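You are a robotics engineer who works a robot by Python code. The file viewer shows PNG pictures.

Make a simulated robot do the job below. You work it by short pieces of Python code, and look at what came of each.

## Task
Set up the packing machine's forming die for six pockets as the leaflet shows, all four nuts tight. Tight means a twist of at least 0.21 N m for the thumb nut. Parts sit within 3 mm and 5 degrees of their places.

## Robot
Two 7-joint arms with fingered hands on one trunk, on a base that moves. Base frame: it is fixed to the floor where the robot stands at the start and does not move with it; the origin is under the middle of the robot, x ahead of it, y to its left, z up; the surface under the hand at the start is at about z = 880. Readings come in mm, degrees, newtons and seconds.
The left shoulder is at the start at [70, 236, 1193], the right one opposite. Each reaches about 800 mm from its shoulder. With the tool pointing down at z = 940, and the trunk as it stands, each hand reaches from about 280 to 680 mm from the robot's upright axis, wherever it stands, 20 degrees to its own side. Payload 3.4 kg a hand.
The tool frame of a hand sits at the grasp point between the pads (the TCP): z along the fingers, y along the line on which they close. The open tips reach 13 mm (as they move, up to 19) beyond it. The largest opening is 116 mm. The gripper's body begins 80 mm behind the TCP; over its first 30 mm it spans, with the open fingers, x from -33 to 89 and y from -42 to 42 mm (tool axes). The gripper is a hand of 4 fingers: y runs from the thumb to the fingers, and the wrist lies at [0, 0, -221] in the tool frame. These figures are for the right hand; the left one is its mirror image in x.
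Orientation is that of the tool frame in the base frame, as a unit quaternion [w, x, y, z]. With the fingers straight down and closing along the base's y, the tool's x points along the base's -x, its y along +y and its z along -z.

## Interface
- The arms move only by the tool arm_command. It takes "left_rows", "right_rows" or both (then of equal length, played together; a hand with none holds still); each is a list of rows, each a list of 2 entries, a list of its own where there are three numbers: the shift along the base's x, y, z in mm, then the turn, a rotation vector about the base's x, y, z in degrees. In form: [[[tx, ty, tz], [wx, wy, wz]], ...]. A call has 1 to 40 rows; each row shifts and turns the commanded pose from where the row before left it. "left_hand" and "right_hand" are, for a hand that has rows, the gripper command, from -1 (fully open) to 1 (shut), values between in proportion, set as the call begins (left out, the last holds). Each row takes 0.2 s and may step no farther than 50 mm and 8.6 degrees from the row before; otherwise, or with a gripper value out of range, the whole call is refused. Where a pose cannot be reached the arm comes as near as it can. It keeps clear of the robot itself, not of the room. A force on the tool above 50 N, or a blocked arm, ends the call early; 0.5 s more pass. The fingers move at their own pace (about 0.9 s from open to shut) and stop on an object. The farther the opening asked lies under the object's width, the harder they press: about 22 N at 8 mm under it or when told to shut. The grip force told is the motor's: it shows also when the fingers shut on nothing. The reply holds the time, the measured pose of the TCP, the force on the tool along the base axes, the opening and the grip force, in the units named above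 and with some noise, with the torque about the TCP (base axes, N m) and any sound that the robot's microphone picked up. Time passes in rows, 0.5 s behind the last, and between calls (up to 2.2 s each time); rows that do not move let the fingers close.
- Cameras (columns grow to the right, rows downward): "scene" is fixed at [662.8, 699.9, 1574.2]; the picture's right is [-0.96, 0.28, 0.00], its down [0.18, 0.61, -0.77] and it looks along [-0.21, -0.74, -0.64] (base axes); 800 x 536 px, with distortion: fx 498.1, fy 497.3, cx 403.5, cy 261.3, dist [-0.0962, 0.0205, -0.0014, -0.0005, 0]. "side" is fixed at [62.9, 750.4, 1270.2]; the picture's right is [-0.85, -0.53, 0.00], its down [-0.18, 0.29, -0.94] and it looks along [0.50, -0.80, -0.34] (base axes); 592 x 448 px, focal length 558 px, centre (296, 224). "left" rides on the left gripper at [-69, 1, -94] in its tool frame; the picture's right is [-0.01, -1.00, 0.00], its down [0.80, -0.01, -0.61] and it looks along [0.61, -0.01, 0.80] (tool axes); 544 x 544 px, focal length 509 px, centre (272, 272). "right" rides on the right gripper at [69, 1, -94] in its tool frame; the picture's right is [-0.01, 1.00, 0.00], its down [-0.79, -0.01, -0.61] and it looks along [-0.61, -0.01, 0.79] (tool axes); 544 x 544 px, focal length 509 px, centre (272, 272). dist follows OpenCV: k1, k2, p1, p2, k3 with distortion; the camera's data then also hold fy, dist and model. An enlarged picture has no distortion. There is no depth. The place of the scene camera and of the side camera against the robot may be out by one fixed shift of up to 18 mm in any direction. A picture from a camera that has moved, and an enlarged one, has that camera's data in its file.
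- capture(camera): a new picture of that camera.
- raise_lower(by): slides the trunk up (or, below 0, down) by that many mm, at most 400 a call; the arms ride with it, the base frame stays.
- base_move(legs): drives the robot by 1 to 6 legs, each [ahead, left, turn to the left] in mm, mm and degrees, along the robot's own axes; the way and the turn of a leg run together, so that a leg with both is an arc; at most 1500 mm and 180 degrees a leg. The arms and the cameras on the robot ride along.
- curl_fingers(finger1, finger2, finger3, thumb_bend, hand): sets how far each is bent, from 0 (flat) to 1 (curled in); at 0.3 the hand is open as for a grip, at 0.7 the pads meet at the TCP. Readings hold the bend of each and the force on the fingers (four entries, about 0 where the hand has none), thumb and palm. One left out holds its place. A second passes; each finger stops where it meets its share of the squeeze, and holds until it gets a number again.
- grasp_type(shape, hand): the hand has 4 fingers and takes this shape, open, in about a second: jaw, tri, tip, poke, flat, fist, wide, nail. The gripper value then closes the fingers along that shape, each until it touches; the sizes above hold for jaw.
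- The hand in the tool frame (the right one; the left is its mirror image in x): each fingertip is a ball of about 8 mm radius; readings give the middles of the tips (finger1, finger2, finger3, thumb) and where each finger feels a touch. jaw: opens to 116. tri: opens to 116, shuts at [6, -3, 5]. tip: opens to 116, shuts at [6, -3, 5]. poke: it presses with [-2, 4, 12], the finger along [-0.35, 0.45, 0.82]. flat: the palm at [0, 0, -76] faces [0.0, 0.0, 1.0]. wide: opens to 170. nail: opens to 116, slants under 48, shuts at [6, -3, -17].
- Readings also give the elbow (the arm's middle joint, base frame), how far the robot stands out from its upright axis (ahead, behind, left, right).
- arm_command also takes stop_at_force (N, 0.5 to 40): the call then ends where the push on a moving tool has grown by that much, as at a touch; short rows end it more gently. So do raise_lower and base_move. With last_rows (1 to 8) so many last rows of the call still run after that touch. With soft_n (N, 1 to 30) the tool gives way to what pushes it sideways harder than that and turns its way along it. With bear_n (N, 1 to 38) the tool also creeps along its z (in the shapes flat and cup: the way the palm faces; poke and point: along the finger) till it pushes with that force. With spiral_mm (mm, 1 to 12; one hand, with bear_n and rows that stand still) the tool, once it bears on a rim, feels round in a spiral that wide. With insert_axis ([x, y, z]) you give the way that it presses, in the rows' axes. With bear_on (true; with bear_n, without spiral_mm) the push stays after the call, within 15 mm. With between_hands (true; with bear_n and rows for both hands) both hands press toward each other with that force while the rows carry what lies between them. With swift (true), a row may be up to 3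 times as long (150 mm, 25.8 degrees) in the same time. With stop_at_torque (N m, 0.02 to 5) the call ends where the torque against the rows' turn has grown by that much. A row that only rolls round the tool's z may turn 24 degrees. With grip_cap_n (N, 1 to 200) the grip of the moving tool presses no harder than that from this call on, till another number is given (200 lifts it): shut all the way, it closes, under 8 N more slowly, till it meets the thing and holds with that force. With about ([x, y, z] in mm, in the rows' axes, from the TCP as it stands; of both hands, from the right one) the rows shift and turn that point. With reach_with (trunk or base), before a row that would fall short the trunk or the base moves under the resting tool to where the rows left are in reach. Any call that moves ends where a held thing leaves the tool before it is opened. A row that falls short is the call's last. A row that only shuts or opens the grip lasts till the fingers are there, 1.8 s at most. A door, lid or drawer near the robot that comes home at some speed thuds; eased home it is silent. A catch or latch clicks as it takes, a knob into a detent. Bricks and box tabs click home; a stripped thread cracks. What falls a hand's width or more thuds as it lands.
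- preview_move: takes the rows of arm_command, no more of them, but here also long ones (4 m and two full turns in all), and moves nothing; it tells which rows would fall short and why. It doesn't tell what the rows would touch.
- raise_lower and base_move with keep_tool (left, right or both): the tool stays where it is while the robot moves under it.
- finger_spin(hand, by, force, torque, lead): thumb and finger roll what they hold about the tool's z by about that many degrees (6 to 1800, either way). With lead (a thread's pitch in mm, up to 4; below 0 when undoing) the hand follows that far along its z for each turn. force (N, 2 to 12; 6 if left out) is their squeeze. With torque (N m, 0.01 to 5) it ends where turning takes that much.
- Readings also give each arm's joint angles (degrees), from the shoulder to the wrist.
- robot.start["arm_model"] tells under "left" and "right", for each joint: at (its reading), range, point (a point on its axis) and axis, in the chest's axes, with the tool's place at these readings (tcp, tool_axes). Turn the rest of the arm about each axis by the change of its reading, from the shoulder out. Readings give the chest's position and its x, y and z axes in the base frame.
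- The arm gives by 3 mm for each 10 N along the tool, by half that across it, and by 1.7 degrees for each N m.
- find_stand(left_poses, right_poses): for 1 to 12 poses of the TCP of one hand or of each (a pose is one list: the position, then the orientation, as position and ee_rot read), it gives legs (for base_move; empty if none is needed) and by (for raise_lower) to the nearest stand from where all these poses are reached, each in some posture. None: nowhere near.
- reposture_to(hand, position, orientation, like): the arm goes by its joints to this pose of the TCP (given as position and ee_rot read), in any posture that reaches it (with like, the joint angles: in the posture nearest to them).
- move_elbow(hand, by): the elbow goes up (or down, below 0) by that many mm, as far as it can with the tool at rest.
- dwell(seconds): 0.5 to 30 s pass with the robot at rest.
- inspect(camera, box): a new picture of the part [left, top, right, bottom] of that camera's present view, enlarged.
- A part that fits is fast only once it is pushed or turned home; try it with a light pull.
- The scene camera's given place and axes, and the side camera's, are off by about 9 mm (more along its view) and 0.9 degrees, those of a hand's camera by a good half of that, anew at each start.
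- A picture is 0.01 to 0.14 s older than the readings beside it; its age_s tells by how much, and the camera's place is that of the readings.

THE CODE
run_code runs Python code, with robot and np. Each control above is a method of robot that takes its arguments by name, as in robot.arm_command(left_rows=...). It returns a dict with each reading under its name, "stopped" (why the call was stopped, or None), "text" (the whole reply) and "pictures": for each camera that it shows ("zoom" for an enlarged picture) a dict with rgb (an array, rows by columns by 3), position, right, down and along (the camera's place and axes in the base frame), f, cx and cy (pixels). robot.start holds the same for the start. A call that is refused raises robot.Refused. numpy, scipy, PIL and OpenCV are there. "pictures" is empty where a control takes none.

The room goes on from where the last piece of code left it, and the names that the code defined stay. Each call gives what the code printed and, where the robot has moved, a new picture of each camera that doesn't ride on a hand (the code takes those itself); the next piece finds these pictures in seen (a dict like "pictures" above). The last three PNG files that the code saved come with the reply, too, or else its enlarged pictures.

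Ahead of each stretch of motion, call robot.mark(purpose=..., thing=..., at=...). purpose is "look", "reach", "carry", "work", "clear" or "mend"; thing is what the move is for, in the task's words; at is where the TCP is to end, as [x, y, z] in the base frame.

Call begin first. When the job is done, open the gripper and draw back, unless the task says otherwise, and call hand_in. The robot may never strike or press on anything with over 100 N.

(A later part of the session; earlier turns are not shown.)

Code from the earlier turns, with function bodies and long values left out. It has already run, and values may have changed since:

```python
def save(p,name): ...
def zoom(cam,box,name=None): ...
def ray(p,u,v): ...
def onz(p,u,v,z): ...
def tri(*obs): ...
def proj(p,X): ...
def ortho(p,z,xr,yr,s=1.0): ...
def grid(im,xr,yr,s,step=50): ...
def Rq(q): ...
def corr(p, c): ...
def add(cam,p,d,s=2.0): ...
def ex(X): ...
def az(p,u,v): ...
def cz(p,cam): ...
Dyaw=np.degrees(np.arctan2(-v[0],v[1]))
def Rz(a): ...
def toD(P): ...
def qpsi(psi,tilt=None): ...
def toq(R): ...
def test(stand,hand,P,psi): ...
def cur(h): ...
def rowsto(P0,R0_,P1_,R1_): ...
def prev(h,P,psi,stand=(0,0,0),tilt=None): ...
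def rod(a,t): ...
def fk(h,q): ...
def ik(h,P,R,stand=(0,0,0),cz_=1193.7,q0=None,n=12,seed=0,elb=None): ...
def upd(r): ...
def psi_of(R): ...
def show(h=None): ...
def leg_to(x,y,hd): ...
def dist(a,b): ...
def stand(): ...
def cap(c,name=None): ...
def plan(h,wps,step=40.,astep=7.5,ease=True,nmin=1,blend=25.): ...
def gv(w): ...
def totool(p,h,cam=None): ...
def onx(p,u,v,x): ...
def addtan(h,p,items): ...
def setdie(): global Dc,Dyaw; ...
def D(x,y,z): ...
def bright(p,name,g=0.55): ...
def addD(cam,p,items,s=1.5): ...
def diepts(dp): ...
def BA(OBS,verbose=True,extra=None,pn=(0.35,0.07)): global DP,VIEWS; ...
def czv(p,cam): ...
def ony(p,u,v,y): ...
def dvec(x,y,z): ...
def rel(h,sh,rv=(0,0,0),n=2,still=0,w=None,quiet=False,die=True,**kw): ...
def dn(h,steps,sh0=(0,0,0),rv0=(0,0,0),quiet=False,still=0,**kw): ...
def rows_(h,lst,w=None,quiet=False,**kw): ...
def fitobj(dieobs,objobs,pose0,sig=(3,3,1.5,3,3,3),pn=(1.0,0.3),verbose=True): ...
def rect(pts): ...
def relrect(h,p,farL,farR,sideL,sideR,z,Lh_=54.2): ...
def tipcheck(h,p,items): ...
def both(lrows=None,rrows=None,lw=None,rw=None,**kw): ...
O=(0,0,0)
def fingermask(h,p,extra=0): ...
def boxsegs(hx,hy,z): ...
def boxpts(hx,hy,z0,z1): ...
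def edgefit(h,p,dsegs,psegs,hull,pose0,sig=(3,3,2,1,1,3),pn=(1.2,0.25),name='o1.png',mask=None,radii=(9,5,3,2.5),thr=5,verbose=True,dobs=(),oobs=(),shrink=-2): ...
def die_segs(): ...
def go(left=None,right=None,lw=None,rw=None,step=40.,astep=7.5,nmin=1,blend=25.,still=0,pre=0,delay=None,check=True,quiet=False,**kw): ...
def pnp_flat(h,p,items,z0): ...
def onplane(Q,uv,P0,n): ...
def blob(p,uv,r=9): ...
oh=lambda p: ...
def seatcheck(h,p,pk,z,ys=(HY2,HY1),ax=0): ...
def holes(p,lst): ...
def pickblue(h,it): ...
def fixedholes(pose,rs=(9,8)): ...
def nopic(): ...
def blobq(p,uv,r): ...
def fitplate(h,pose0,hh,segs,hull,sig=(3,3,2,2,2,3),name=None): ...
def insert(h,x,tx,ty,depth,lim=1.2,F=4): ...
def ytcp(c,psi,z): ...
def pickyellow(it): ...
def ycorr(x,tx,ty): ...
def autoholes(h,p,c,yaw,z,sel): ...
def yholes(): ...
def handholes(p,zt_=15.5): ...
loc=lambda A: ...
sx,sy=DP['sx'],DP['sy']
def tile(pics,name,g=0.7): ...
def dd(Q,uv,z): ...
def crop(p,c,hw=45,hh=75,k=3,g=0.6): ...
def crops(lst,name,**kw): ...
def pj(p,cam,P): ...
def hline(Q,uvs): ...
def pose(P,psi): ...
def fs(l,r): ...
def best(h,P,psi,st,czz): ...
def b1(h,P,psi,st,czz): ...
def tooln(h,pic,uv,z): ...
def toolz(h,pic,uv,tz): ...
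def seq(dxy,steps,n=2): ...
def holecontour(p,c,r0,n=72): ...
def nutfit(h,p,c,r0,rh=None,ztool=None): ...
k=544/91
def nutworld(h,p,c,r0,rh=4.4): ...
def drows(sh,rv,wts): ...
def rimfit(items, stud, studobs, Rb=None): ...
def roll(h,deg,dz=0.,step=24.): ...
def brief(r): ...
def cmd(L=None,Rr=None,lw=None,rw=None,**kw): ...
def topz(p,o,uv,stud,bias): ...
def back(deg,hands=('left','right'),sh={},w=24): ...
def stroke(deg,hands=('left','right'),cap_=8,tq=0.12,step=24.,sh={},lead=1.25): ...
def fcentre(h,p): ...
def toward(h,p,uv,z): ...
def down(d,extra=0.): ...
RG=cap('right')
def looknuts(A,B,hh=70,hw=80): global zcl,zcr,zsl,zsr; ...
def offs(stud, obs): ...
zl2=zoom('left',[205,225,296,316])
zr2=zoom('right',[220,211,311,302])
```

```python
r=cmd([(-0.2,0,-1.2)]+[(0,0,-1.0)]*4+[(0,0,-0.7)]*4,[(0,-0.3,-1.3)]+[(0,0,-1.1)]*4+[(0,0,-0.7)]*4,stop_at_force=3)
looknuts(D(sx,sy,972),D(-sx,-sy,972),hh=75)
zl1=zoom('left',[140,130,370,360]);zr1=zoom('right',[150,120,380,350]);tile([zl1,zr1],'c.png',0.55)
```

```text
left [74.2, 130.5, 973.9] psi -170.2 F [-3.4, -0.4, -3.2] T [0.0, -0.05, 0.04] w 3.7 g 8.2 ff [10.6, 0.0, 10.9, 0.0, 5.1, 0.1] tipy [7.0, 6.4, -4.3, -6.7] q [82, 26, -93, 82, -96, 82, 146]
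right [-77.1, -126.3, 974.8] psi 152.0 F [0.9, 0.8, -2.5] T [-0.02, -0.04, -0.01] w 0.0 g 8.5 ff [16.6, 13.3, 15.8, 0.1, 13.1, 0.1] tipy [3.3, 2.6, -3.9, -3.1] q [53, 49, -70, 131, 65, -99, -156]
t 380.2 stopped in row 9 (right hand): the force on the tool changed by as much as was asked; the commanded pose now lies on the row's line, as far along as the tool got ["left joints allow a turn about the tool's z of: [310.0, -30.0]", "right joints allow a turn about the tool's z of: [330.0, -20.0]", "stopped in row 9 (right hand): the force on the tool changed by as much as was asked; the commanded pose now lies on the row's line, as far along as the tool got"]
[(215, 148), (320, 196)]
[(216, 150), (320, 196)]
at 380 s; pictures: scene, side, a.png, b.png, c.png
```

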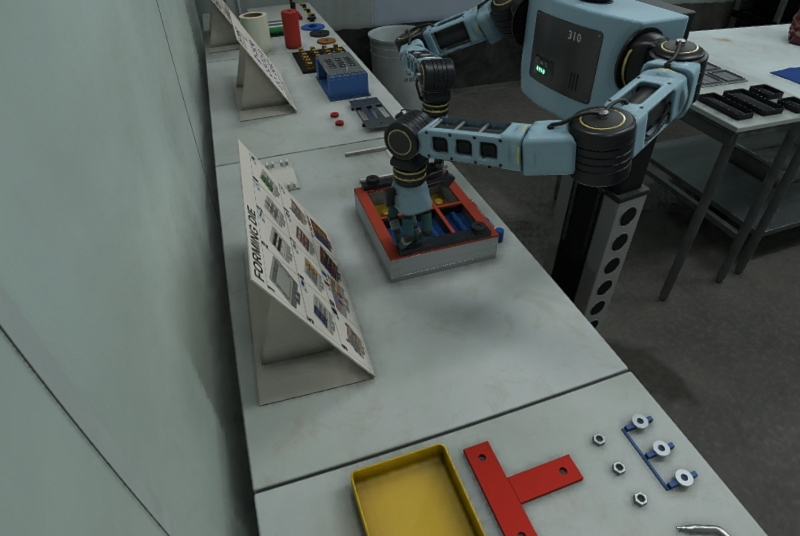

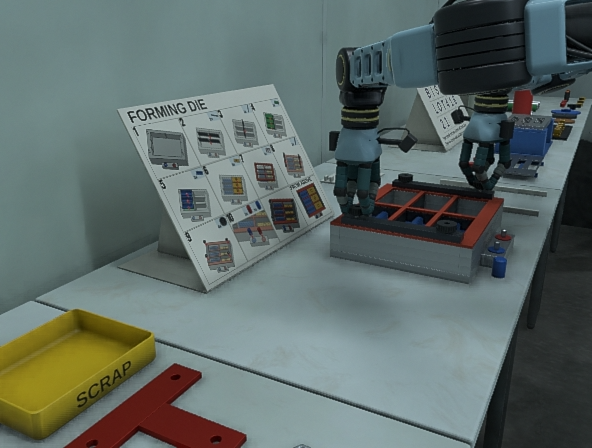

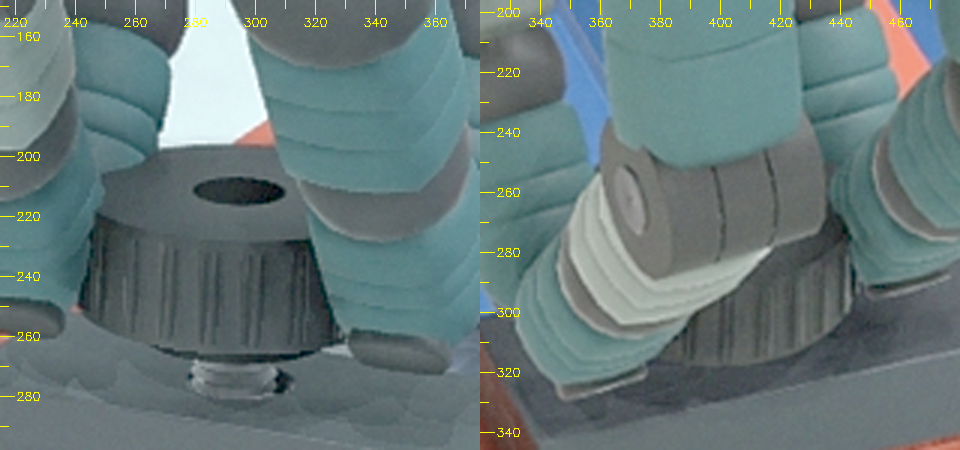

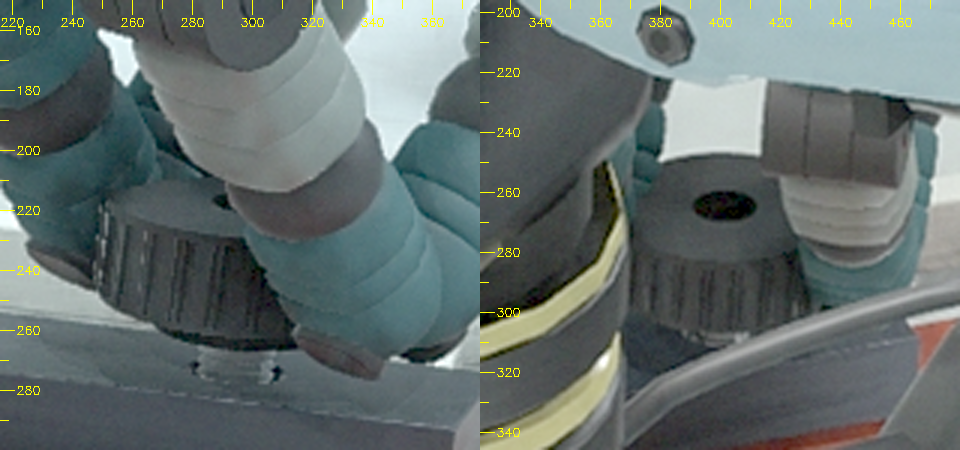

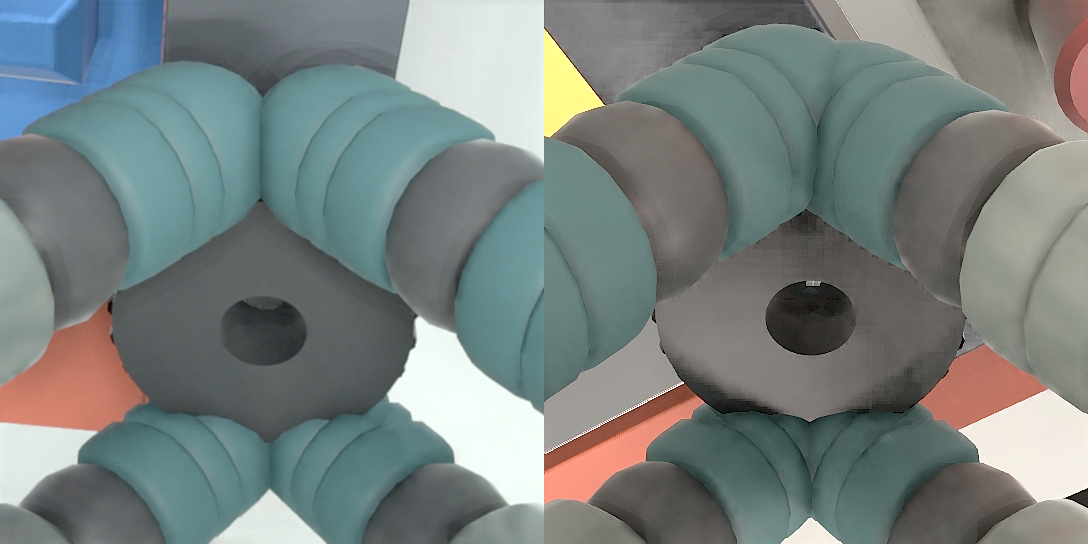

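```python
robot.mark(purpose='work',thing='thumb nut',at=D(sx,sy,970).tolist())
rv=dvec(1.2,0.9,0)
r=cmd([(-0.5,0,-0.6,0,0,0)]+roll('left',-300,-1.04),[(0.2,0.2,-0.5,rv[0],rv[1],0)]+roll('right',-300,-1.04),stop_at_torque=0.14)
assert r['stopped'] is None
r=back(306,sh={'left':(0,0,0.3),'right':(0,0,0.3)})
zl1=zoom('left',[140,130,370,360]);zr1=zoom('right',[150,120,380,350]);tile([zl1,zr1],'c.png',0.55)
looknuts(D(sx,sy,972),D(-sx,-sy,972),hh=75)
```

```text
left [74.0, 129.4, 972.7] psi -110.0 F [-0.2, 0.1, -1.4] T [0.02, -0.02, 0.02] w 3.4 g 7.5 ff [9.2, 0.1, 11.4, 0.0, 5.1, 0.0] tipy [7.0, 5.6, -7.1, -6.7] q [85, 26, -97, 81, -93, 80, -154]
right [-75.4, -127.2, 972.3] psi -148.2 F [0.8, -1.0, 1.0] T [0.02, -0.04, 0.03] w 0.0 g 7.4 ff [21.2, 15.9, 18.1, 0.1, 13.0, 0.1] tipy [3.3, 2.6, -2.4, -1.1] q [41, 45, -58, 130, 61, -105, 140]
t 384.0 None ["left joints allow a turn about the tool's z of: [10.0, -330.0]", "right joints allow a turn about the tool's z of: [40.0, -320.0]"]
left [74.5, 129.6, 972.7] psi -164.1 F [-0.6, -0.6, -0.2] T [-0.02, 0.0, 0.01] w 24.0 g 0.1 ff [0.0, 0.1, 0.0, 0.1, 0.1, 0.1] tipy [20.1, 20.2, -20.0, -20.8] q [81, 26, -92, 82, -97, 83, 152]
right [-75.7, -126.9, 972.0] psi 158.0 F [-0.4, 0.8, -0.3] T [0.01, 0.02, 0.0] w 24.6 g 0.1 ff [0.1, 0.0, 0.0, 0.0, 0.0, 0.1] tipy [19.4, 20.3, -20.1, -20.5] q [70, 51, -87, 130, 72, -88, -159]
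t 388.0 None ["left joints allow a turn about the tool's z of: [320.0, -20.0]", "right joints allow a turn about the tool's z of: [340.0, -10.0]"]
[(215, 148), (320, 196)]
[(216, 150), (320, 196)]
at 388 s; pictures: scene, side, c.png, a.png, b.png
```

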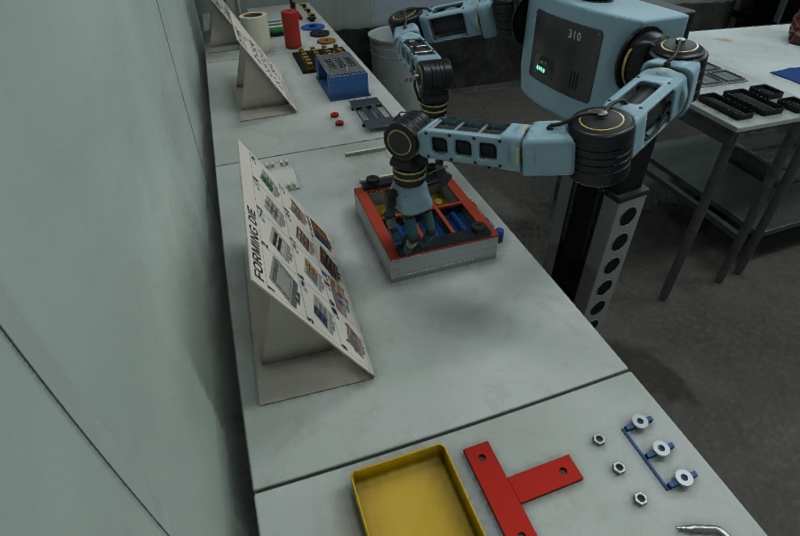

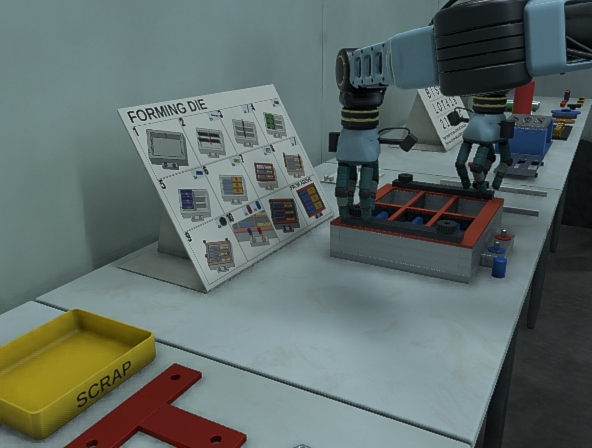

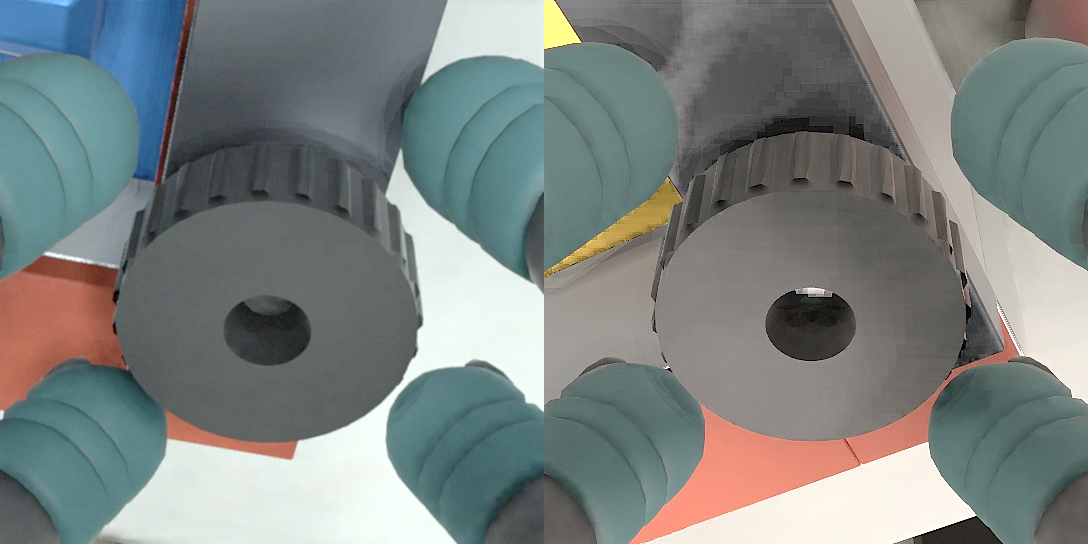

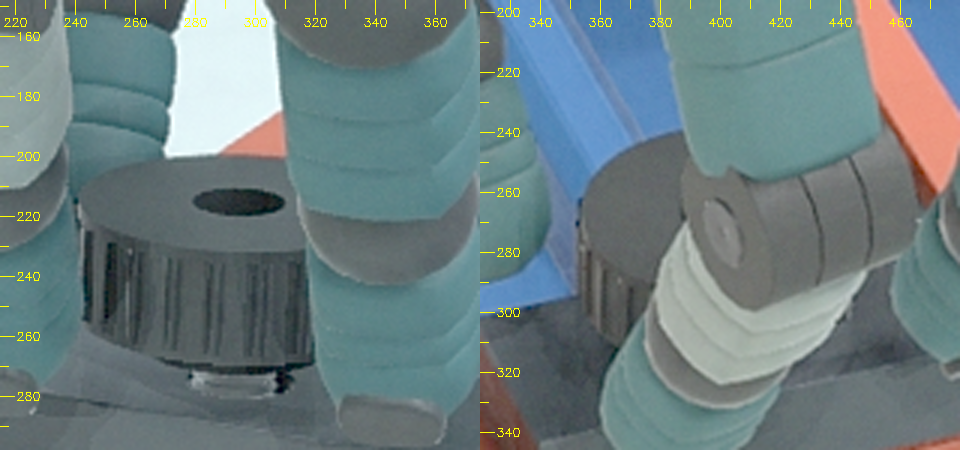

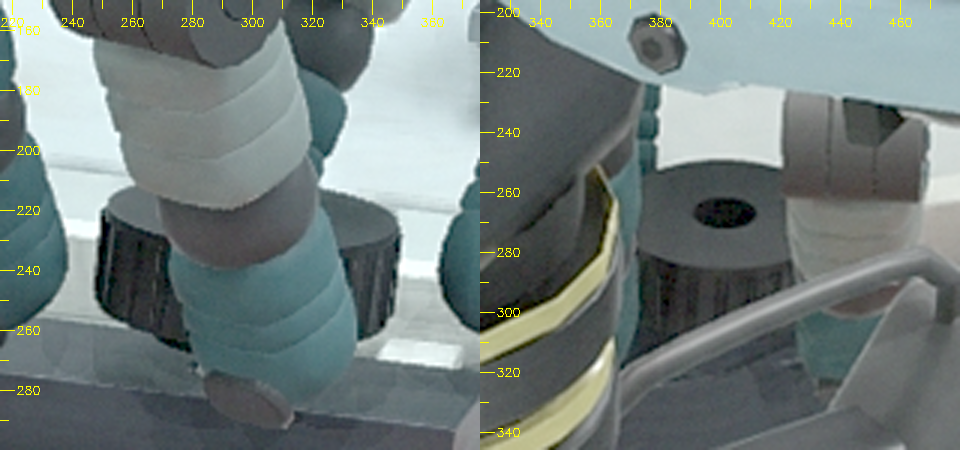

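```python
for i in range(3):
    r=stroke(312,sh={'left':(0,0,0.3),'right':(0,0,0.5)},tq=0.14)
    if r['stopped'] is not None: break
    r=back(312,sh={'left':(0,0,0.4),'right':(0,0,0.5)})
zl1=zoom('left',[140,130,370,360]);zr1=zoom('right',[150,120,380,350]);tile([zl1,zr1],'c.png',0.55)
looknuts(D(sx,sy,972),D(-sx,-sy,972),hh=75)
```

```text
left [74.0, 128.4, 972.6] psi -116.1 F [2.4, -1.1, 1.0] T [-0.03, 0.02, 0.03] w 0.7 g 7.6 ff [10.6, 7.1, 6.0, 0.0, 0.0, 0.1] tipy [7.6, 7.2, -7.1, -5.5] q [85, 26, -98, 82, -93, 80, -160]
right [-75.5, -127.0, 972.8] psi -154.1 F [-2.2, 1.1, -0.2] T [0.0, 0.0, 0.02] w 0.0 g 6.1 ff [9.1, 8.1, 8.5, 0.0, 10.7, 0.0] tipy [8.3, 5.4, -4.3, -4.9] q [40, 45, -57, 130, 60, -106, 146]
t 392.2 None ["left joints allow a turn about the tool's z of: [10.0, -330.0]", "right joints allow a turn about the tool's z of: [30.0, -320.0]"]
left [74.9, 129.5, 973.7] psi -164.0 F [0.5, -0.4, -0.4] T [0.0, 0.02, -0.01] w 24.8 g 0.1 ff [0.0, 0.1, 0.0, 0.1, 0.0, 0.0] tipy [19.8, 19.8, -20.5, -19.7] q [81, 26, -92, 82, -98, 84, 152]
right [-75.2, -127.0, 973.1] psi 158.3 F [-0.7, 0.6, 0.2] T [0.0, 0.03, 0.0] w 24.5 g 0.0 ff [0.0, 0.1, 0.0, 0.0, 0.0, 0.0] tipy [20.7, 20.0, -19.5, -19.3] q [70, 51, -87, 130, 72, -89, -159]
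t 396.2 None ["left joints allow a turn about the tool's z of: [320.0, -20.0]", "right joints allow a turn about the tool's z of: [340.0, -10.0]"]
left [75.4, 129.5, 970.4] psi -116.0 F [-1.5, -1.6, 0.0] T [-0.03, 0.01, 0.03] w 0.9 g 7.6 ff [7.4, 5.3, 7.2, 0.1, 7.3, 0.1] tipy [6.4, 7.3, -7.1, -5.9] q [85, 26, -97, 82, -94, 80, -160]
right [-75.5, -127.2, 972.4] psi -154.1 F [1.5, 1.9, 0.0] T [0.05, -0.03, 0.01] w 0.0 g 8.4 ff [8.7, 7.1, 6.3, 0.0, 10.2, 0.0] tipy [8.4, 5.4, -5.9, -4.7] q [41, 46, -58, 130, 60, -105, 146]
t 400.4 None ["left joints allow a turn about the tool's z of: [10.0, -330.0]", "right joints allow a turn about the tool's z of: [30.0, -320.0]"]
left [74.8, 130.8, 972.1] psi -164.0 F [0.1, 0.1, 0.3] T [0.01, -0.02, 0.02] w 24.7 g 0.1 ff [0.0, 0.0, 0.0, 0.0, 0.1, 0.0] tipy [19.5, 21.3, -20.3, -19.7] q [82, 26, -94, 82, -96, 82, 152]
right [-75.2, -127.2, 972.6] psi 158.2 F [-0.2, -0.5, 0.4] T [0.02, -0.02, -0.01] w 22.9 g 0.0 ff [0.0, 0.0, 0.0, 0.0, 0.1, 0.0] tipy [20.2, 20.3, -20.4, -20.5] q [70, 51, -87, 130, 72, -88, -159]
t 404.4 None ["left joints allow a turn about the tool's z of: [320.0, -20.0]", "right joints allow a turn about the tool's z of: [340.0, -10.0]"]
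left [75.3, 128.9, 970.1] psi -116.0 F [-1.4, -2.2, -0.3] T [-0.02, 0.03, 0.04] w 2.2 g 7.8 ff [8.1, 5.1, 6.7, 0.1, 7.7, 0.0] tipy [7.0, 6.6, -6.9, -4.9] q [85, 26, -97, 82, -94, 80, -160]
right [-75.3, -126.5, 970.8] psi -154.1 F [3.7, 1.1, 0.0] T [0.0, -0.02, 0.03] w 0.0 g 8.1 ff [9.1, 8.2, 6.6, 0.0, 10.0, 0.0] tipy [6.2, 6.0, -5.3, -4.2] q [42, 46, -59, 130, 61, -104, 146]
t 408.6 None ["left joints allow a turn about the tool's z of: [10.0, -330.0]", "right joints allow a turn about the tool's z of: [30.0, -320.0]"]
left [75.1, 129.2, 973.0] psi -164.0 F [0.2, 0.1, 0.4] T [0.01, 0.0, -0.02] w 24.7 g 0.1 ff [0.0, 0.1, 0.0, 0.0, 0.1, 0.1] tipy [20.0, 19.5, -19.5, -21.0] q [81, 26, -92, 82, -98, 83, 152]
right [-76.9, -127.0, 971.1] psi 158.0 F [-0.4, -0.1, -0.4] T [-0.01, -0.03, 0.01] w 24.8 g 0.0 ff [0.0, 0.0, 0.0, 0.0, 0.0, 0.0] tipy [20.3, 19.8, -20.5, -20.6] q [70, 51, -87, 130, 72, -88, -159]
t 412.6 None ["left joints allow a turn about the tool's z of: [320.0, -20.0]", "right joints allow a turn about the tool's z of: [340.0, -10.0]"]
[(215, 148), (320, 196)]
[(216, 150), (320, 196)]
at 413 s; pictures: scene, side, c.png, a.png, b.png
```

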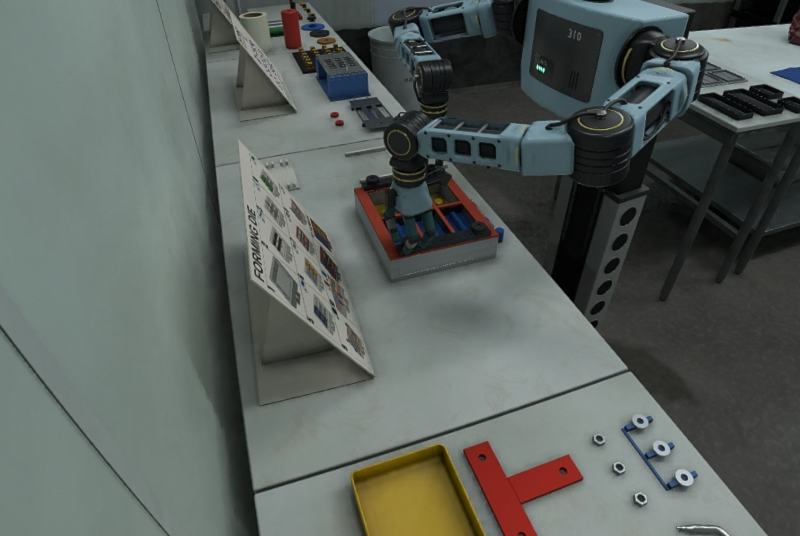

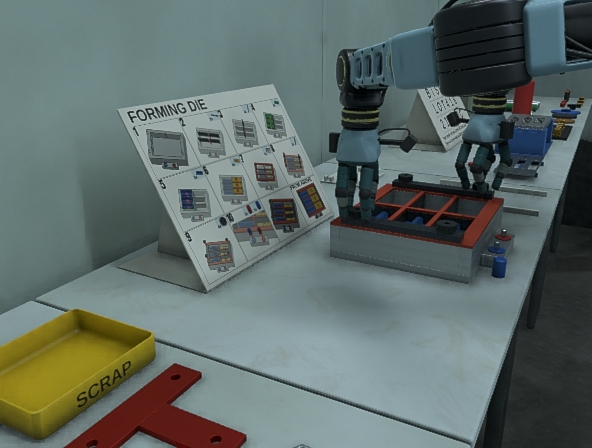

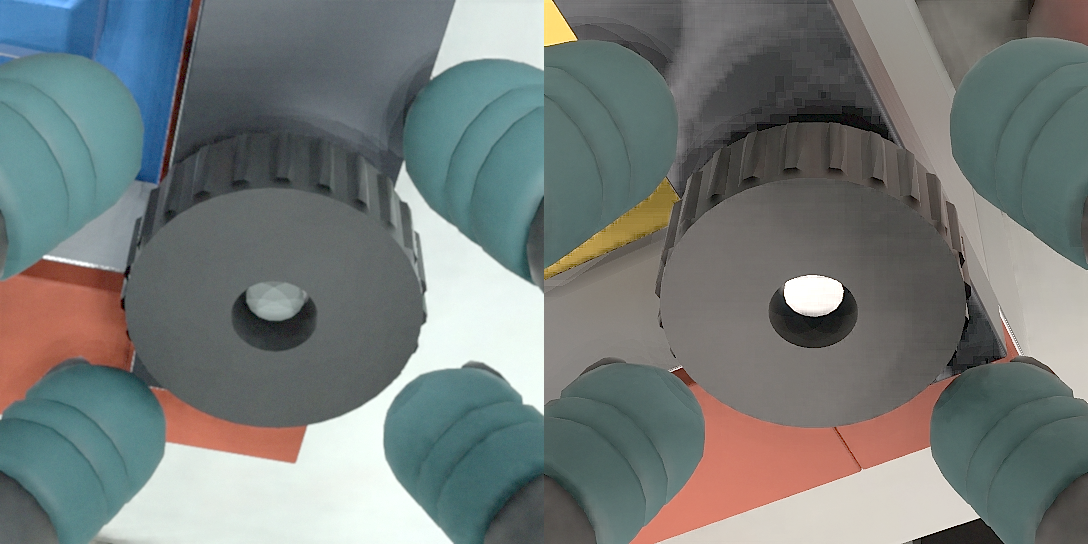

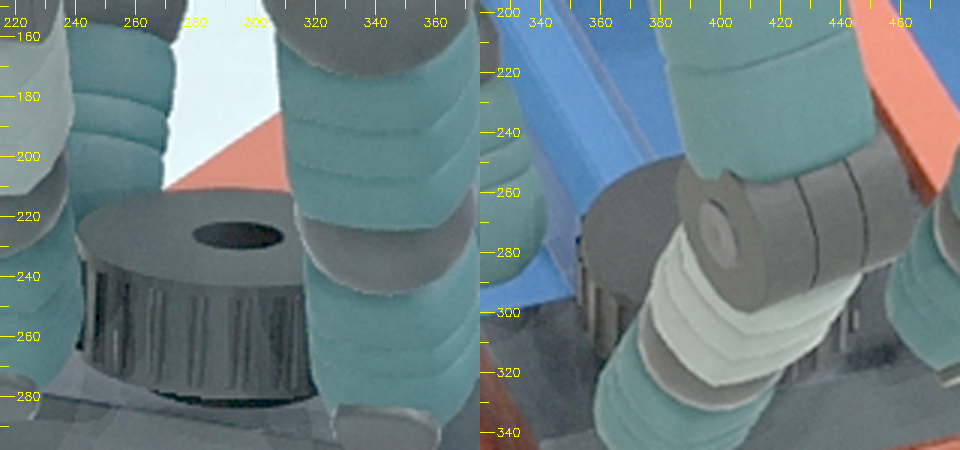

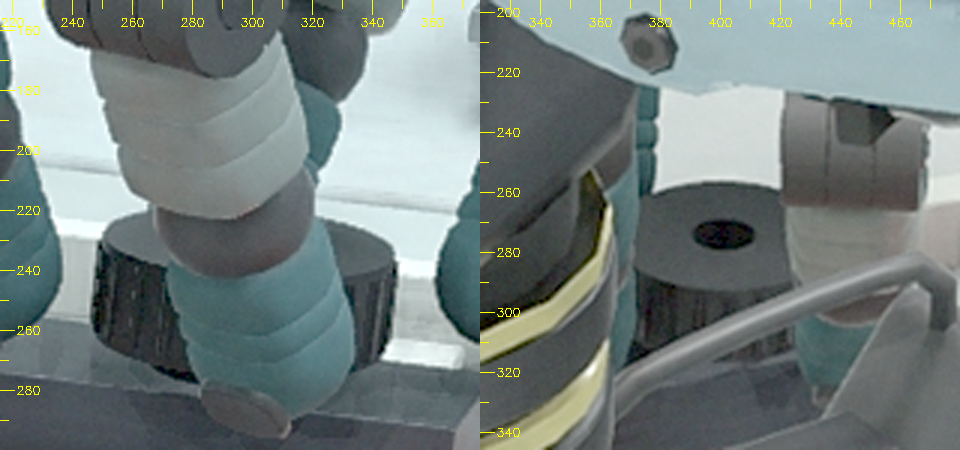

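```python
r=stroke(228,sh={'left':(0,-0.2,0.1),'right':(0.3,0,0.9)},step=16,tq=0.14)
if r['stopped'] is None:
    r=cmd(roll('left',-45,-0.15,4),roll('right',-45,-0.15,4),lw=0,rw=0,grip_cap_n=12,stop_at_torque=0.3)
zl1=zoom('left',[140,130,370,360]);zr1=zoom('right',[150,120,380,350]);tile([zl1,zr1],'c.png',0.55)
```

```text
left [74.3, 130.2, 970.5] psi -32.0 F [-0.3, -0.5, 0.2] T [0.01, 0.01, 0.1] w 3.4 g 7.9 ff [7.2, 6.1, 8.2, 0.1, 5.7, 0.0] tipy [7.4, 6.3, -6.4, -6.1] q [84, 26, -97, 81, -94, 80, -76]
right [-76.7, -127.0, 971.5] psi -69.9 F [0.4, -0.4, 1.9] T [0.01, 0.01, 0.1] w 0.2 g 8.0 ff [11.1, 9.4, 8.6, 0.0, 11.5, 0.0] tipy [6.0, 6.4, -4.4, -6.8] q [51, 48, -68, 130, 65, -99, 65]
t 417.2 None ["left joints allow a turn about the tool's z of: [90.0, -250.0]", "right joints allow a turn about the tool's z of: [110.0, -240.0]"]
left [74.4, 129.9, 970.1] psi -76.9 F [2.4, 0.5, -0.3] T [0.0, -0.01, 0.21] w 2.7 g 12.0 ff [11.9, 11.8, 11.3, 0.0, 0.0, 0.0] tipy [7.2, 3.9, -7.7, -3.6] q [84, 26, -97, 81, -94, 80, -121]
right [-76.5, -127.1, 970.9] psi -114.5 F [1.0, -1.3, 0.4] T [-0.02, -0.05, 0.23] w 0.2 g 12.3 ff [19.8, 13.8, 16.4, 0.0, 15.0, 0.0] tipy [3.6, 6.4, -2.6, -3.8] q [46, 47, -63, 130, 63, -102, 108]
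t 420.0 None ["left joints allow a turn about the tool's z of: [50.0, -290.0]", "right joints allow a turn about the tool's z of: [70.0, -280.0]"]
at 420 s; pictures: scene, side, c.png
```

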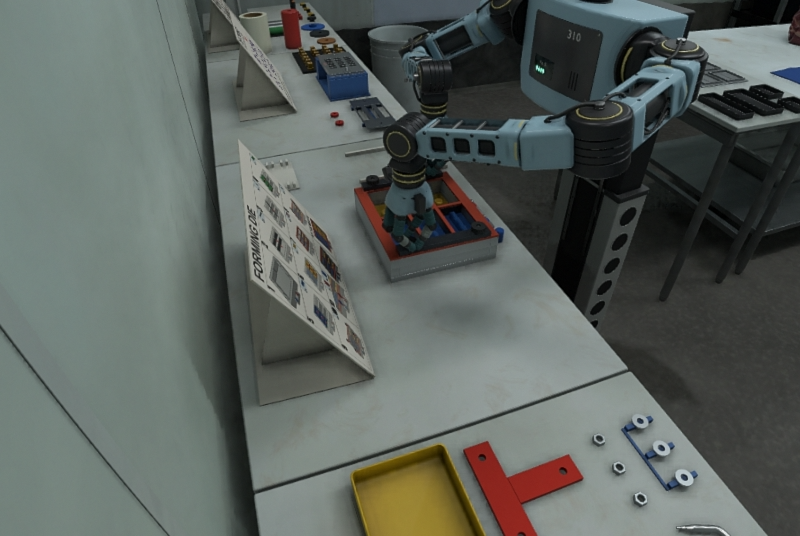

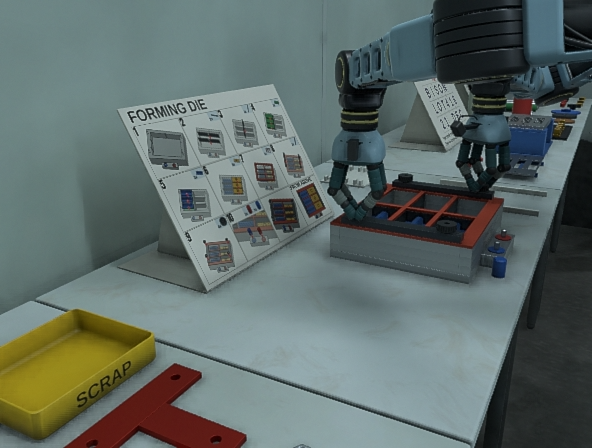

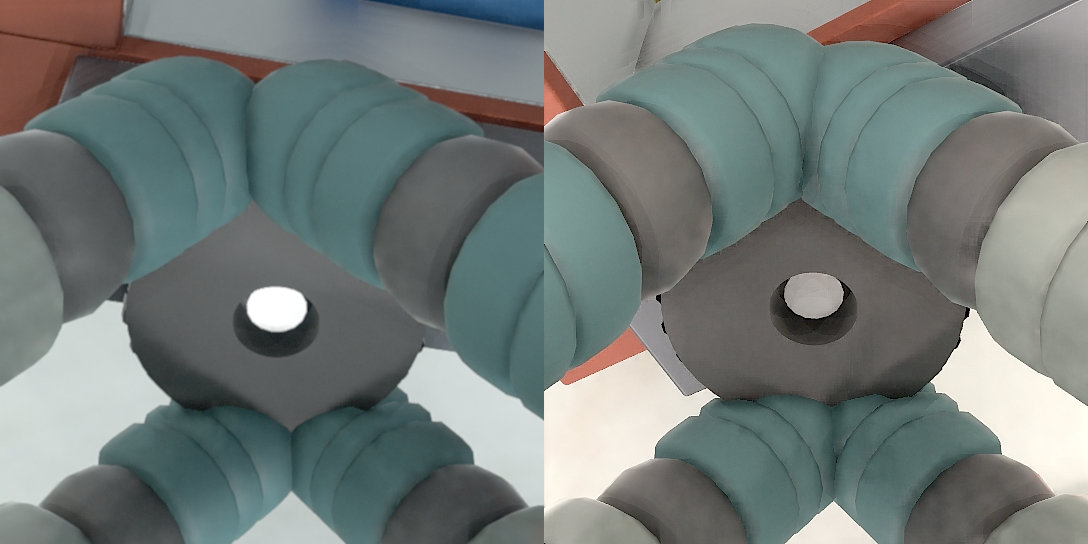

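```python
r=cmd(roll('left',-27,0,3.4)+[O],roll('right',-25,0,3.2)+[O],stop_at_torque=0.25)
zl1=zoom('left',[140,130,370,360]);zr1=zoom('right',[150,120,380,350]);tile([zl1,zr1],'c.png',0.55)
```

```text
left [74.6, 129.8, 970.2] psi -103.6 F [3.6, 1.5, -0.1] T [-0.02, 0.0, 0.35] w 1.9 g 12.0 ff [0.0, 16.7, 0.0, 0.1, 15.9, 0.0] tipy [7.2, 3.2, -7.7, -3.0] q [85, 26, -97, 81, -94, 80, -147]
right [-76.6, -127.0, 970.8] psi -139.4 F [-2.2, -0.8, 1.6] T [-0.03, 0.01, 0.32] w 0.2 g 12.0 ff [26.1, 14.6, 22.1, 0.0, 0.0, 0.0] tipy [3.6, 6.4, -1.7, -4.7] q [44, 46, -61, 130, 62, -104, 132]
t 422.2 None ["left joints allow a turn about the tool's z of: [20.0, -320.0]", "right joints allow a turn about the tool's z of: [40.0, -310.0]"]
at 422 s; pictures: scene, side, c.png
```

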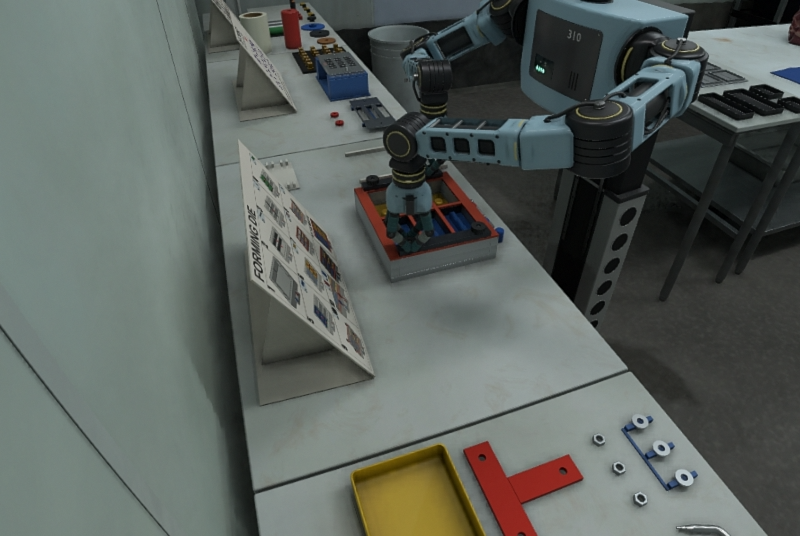

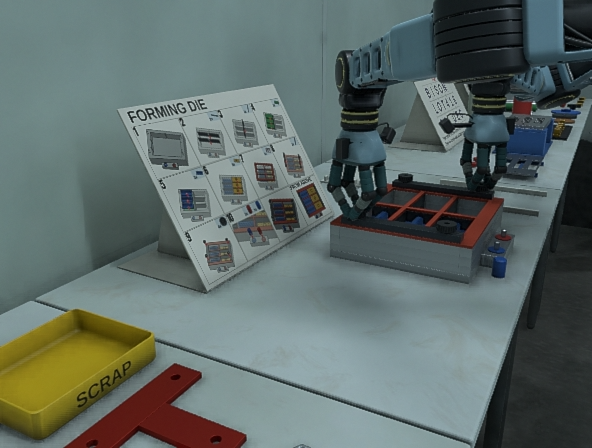

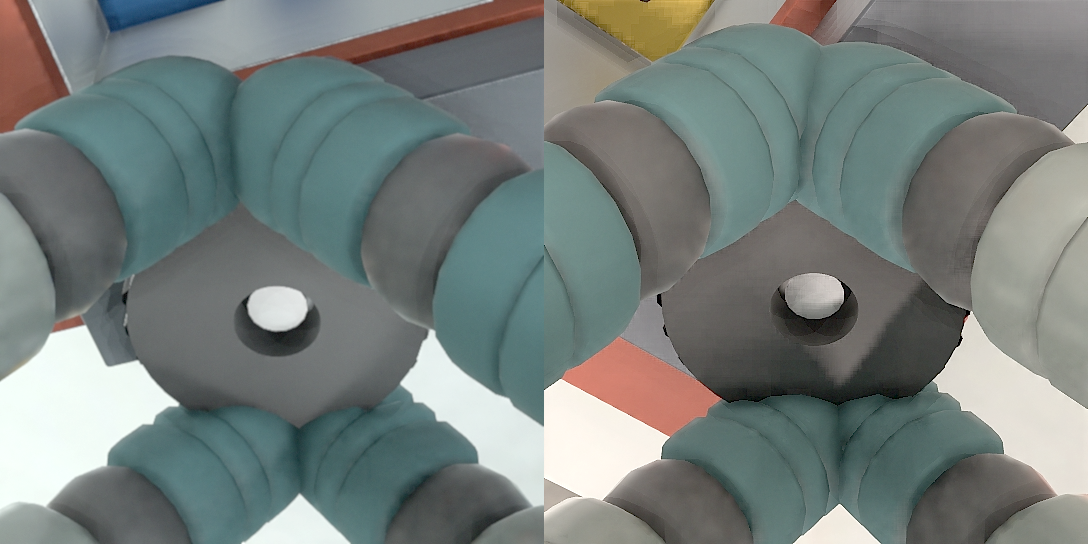

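```python
zs1=zoom('side',[450,212,549,287]);zs2=zoom('side',[225,185,340,272]);tile([zs1,zs2],'a.png',0.7)
zc2=zoom('scene',[440,185,573,274]);tile([zc2],'b.png',0.7)
Qs=cz(zs1,'side')
for nm,P in [('bluecap',[226.3,-98,909]),('bluecap b',[226.3,-98,880.5]),('bluenip',[243,-150.5,916.3]),('rednip',[247.5,-216.5,916.3])]: print(nm,toD(P).round(1),proj(Qs,np.array([P])).round(1))
```

```text
bluecap [-152.9   85.9  909. ] [[296.3 281. ]]
bluecap b [-152.9   85.9  880.5] [[284.1 378.6]]
bluenip [-139.5   32.5  916.3] [[282.6 181.5]]
rednip [-139.   -33.7  916.3] [[321.  108.5]]
at 422 s; pictures: a.png, b.png
```

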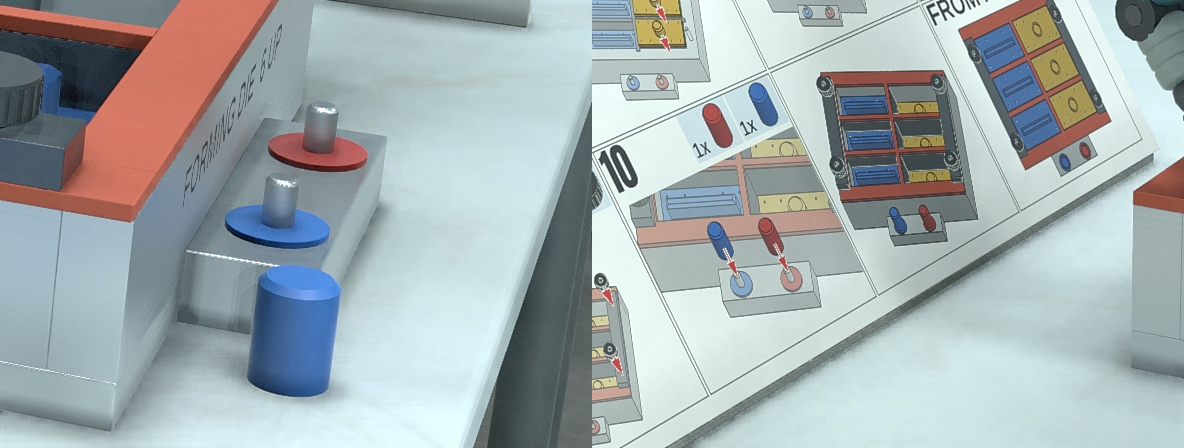

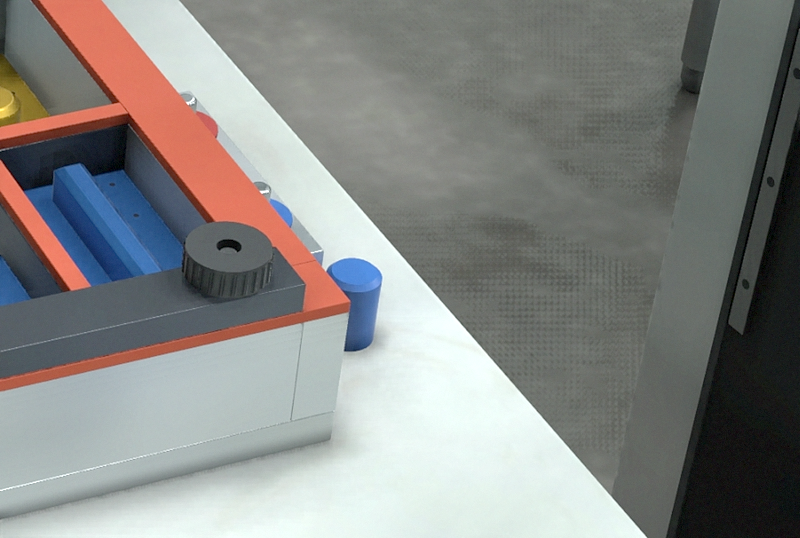

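```python
Qc=cz(zc2,'scene')
for nm,a,b in [('bluecap top',(297,275),(355,271)),('blue nip',(282,178),(262,187)),('red nip',(321,105),(187,97))]:
    t=tri((Qs,*a),(Qc,*b));print(nm,toD(t[0]).round(1),t[1])
def ondx(Q,uv,x):
    o,d=ray(Q,*uv);o=toD(o);d=Rz(-Dyaw)@d;return (o+d*(x-o[0])/d[0]).round(1)
def ondy(Q,uv,y):
    o,d=ray(Q,*uv);o=toD(o);d=Rz(-Dyaw)@d;return (o+d*(y-o[1])/d[1]).round(1)
print('block bottom corner',dd(Qs,(178,321),880.5));yb=dd(Qs,(178,321),880.5)[1]
print('block top',ondy(Qs,(187,251),yb),'washer',ondy(Qs,(278,224),32.5),'washer edge',ondy(Qs,(330,228),32.5),'nip edges',ondy(Qs,(264,200),32.5),ondy(Qs,(297,200),32.5))
print('cap edges',ondy(Qs,(255,320),85.9),ondy(Qs,(337,320),85.9),'cap shoulder',ondy(Qs,(297,287),85.9),'bottom',ondy(Qs,(288,380),85.9))
print('block far corner',dd(Qs,(387,137),ondy(Qs,(187,251),yb)[2]))
```

```text
bluecap top [-153.    87.   911.1] [0.0, 0.0]
blue nip [-139.6   34.8  918.3] [0.2, 0.2]
red nip [-139.3  -32.   918.4] [0.4, 0.4]
block bottom corner [-120.0, 60.1, 880.5]
block top [-120.3   60.1  901.8] washer [-139.6   32.5  903.5] washer edge [-153.4   32.5  904.9] nip edges [-135.1   32.5  909.9] [-143.9   32.5  911.5]
cap edges [-143.8   85.9  895.8] [-164.3   85.9  900. ] cap shoulder [-153.3   85.9  907.4] bottom [-154.    85.9  880.3]
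block far corner [-155.7, -58.5, 901.8]
at 422 s; pictures: none, as the robot has not moved
```

```python
Pl,Rl=cur('left');Pr,Rr=cur('right')
robot.mark(purpose='clear',thing='thumb nut',at=(Pl+[0,0,30]).tolist())
L=[O]+[(0,0,5,0,0,8)]*6;Rr_=[O]+[(0,0,5,0,0,24)]*6
try: r=cmd(L,Rr_,lw=26,rw=32)
except robot.Refused as e:
    print('refused',e);r=cmd(L,[O]+[(0,0,5,0,0,8)]*6,lw=26,rw=32)
robot.mark(purpose='reach',thing='blue cap and red cap',at=D(-172,86.5,911).tolist())
pr=psi_of(cur('right')[1]);pr=pr if pr<100 else pr-360
r=go(left=[(D(-60,110,1003),qpsi(-20)),(D(-160,88,1000),qpsi(3.5)),(D(-172,86.5,945),qpsi(3.5))],
     right=[(D(-92,-170,1000),qpsi((pr+93.5)/2)),(D(-100,-186,990),qpsi(93.5)),(D(-100,-184,945),qpsi(93.5))],step=30,astep=8)
LG=cap('left');RG=cap('right');tile([LG,RG],'a.png',0.7)
zs1=zoom('side',[430,170,560,290]);tile([zs1],'b.png',0.7)
```

```text
refused row 2 steps farther than a row can; nothing moved
left [74.9, 129.5, 1000.6] psi -56.1 F [0.5, -0.5, -0.2] T [0.02, 0.02, 0.0] w 25.9 g 0.0 ff [0.0, 0.1, 0.1, 0.1, 0.0, 0.0] tipy [21.1, 21.3, -21.3, -20.6] q [89, 26, -98, 83, -90, 82, -100]
right [-76.3, -125.2, 1002.5] psi -91.9 F [-0.9, 0.7, -0.1] T [-0.01, 0.0, -0.02] w 32.8 g 0.1 ff [0.0, 0.0, 0.1, 0.1, 0.1, 0.0] tipy [23.9, 24.1, -23.9, -25.1] q [52, 47, -63, 132, 69, -104, 88]
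t 424.8 None ["left joints allow a turn about the tool's z of: [70.0, -270.0]", "right joints allow a turn about the tool's z of: [90.0, -260.0]"]
left [206.5 -98.8 945.8] psi 3.44 tiltxy [0.11, 0.23] F [0.5, -0.1, 0.3] T [0.02, -0.01, -0.01] w 25.9 g 0.1 q [80.0, 37.0, -106.0, 136.0, -112.0, 81.0, 5.0]
t 430.5 stopped None base [-44.7, -231.2, 10.4] chest [-40.8, -228.6, 1276.7]
right [ 294.2 -368.2  945.7] psi 93.24 tiltxy [-0.31, -0.33] F [0.4, 0.0, -1.0] T [-0.02, -0.02, -0.06] w 32.8 g 0.0 q [53.0, 65.0, -77.0, 137.0, 64.0, -87.0, -102.0]
t 430.5 stopped None base [-44.7, -231.2, 10.4] chest [-40.8, -228.6, 1276.7]
at 431 s; pictures: scene, side, a.png, b.png
```

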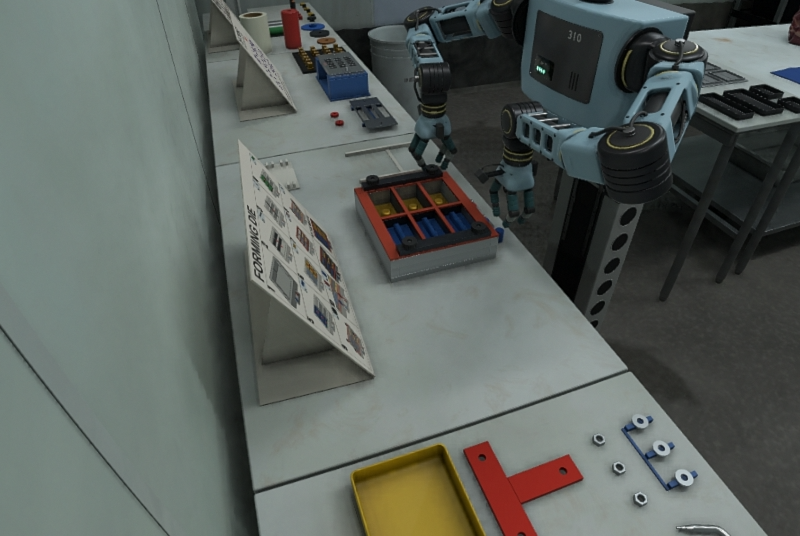

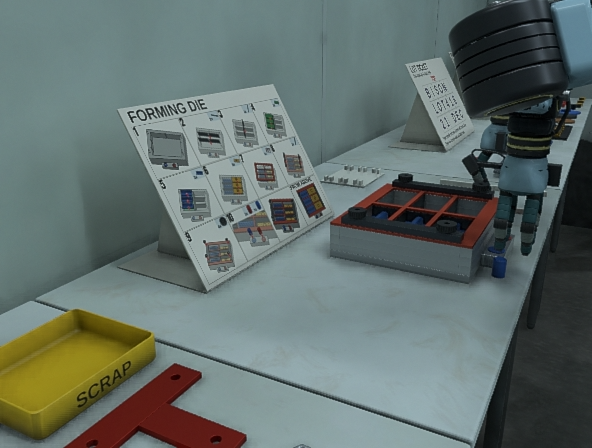

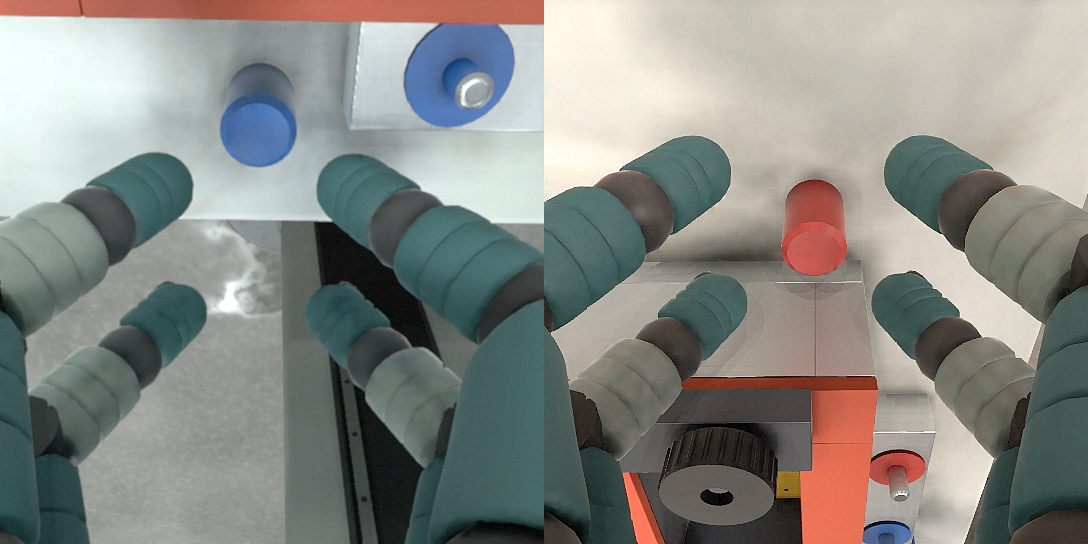

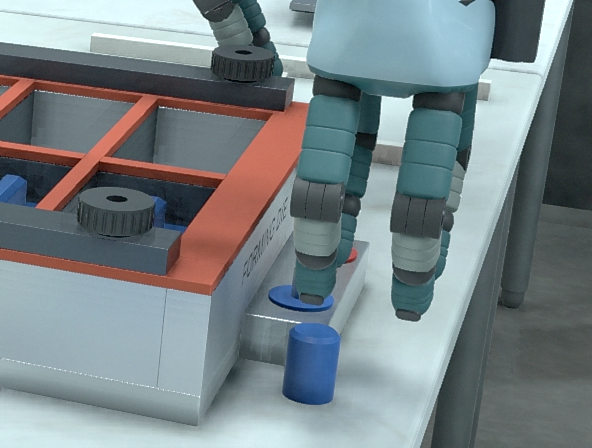

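```python
QL=cz(LG,'left');QR=cz(RG,'right')
for nm,uv,z in [('cap top',(258,133),910.8),('sh L',(219.5,130),907.8),('sh R',(297,130),907.8),('bottom near',(261,63),880.5),('block top',(360,24),901.8),('block corner',(352,128),901.8),('block bot',(343,115),880.5),('nip',(474,90),917.8),('washer',(459,72),903.5),('frame',(300,21),943.9)]:
    print('L',nm,dd(QL,uv,z))
for nm,uv,z in [('cap top',(815-544,251),910.8),('sh L',(781.5-544,247),907.8),('sh R',(847.5-544,247),907.8),('bottom near',(815-544,180),880.5),('frame edge',(790-544,390),943.9),('wall bot',(800-544,261),880.5),('nip',(900-544,494),917.8),('nut',(717-544,496),969.4)]:
    print('R',nm,dd(QR,uv,z))
def pair(h,p,s):
    P,R=cur(h);return fcentre(h,p)+R@np.array([s*19.,0,3.5])
print('left pair',toD(pair('left',LG,-1)).round(1),'right pair',toD(pair('right',RG,-1)).round(1))
print([toD(cur('left')[0]+cur('left')[1]@toolz('left',LG,uv,5)).round(1) for uv in [(157,188),(352,190)]])
print([toD(cur('right')[0]+cur('right')[1]@toolz('right',RG,uv,5)).round(1) for uv in [(747-544-30.3,303),(872-544+30.3,302)]])
```

```text
L cap top [-151.7, 85.9, 910.8]
L sh L [-152.2, 96.4, 907.8]
L sh R [-151.9, 75.4, 907.8]
L bottom near [-142.0, 85.8, 880.5]
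L block top [-126.5, 60.5, 901.8]
L block corner [-153.4, 59.6, 901.8]
L block bot [-157.6, 59.5, 880.5]
L nip [-137.2, 34.1, 917.8]
L washer [-137.2, 33.6, 903.5]
L frame [-117.6, 77.5, 943.9]
R cap top [-101.9, -167.6, 910.8]
R sh L [-91.4, -167.2, 907.8]
R sh R [-112.2, -166.9, 907.8]
R bottom near [-102.1, -176.4, 880.5]
R frame edge [-94.2, -141.9, 943.9]
R wall bot [-95.8, -141.7, 880.5]
R nip [-138.6, -37.4, 917.8]
R nut [-75.5, -130.5, 969.4]
left pair [-152.5   85.8  939.4] right pair [-100.7 -172.9  941.2]
[array([-152.3,  107.3,  940.9]), array([-152.1,   64.3,  940.8])]
[array([ -76.5, -172.4,  940.5]), array([-124.4, -172.2,  940.7])]
at 431 s; pictures: none, as the robot has not moved
```

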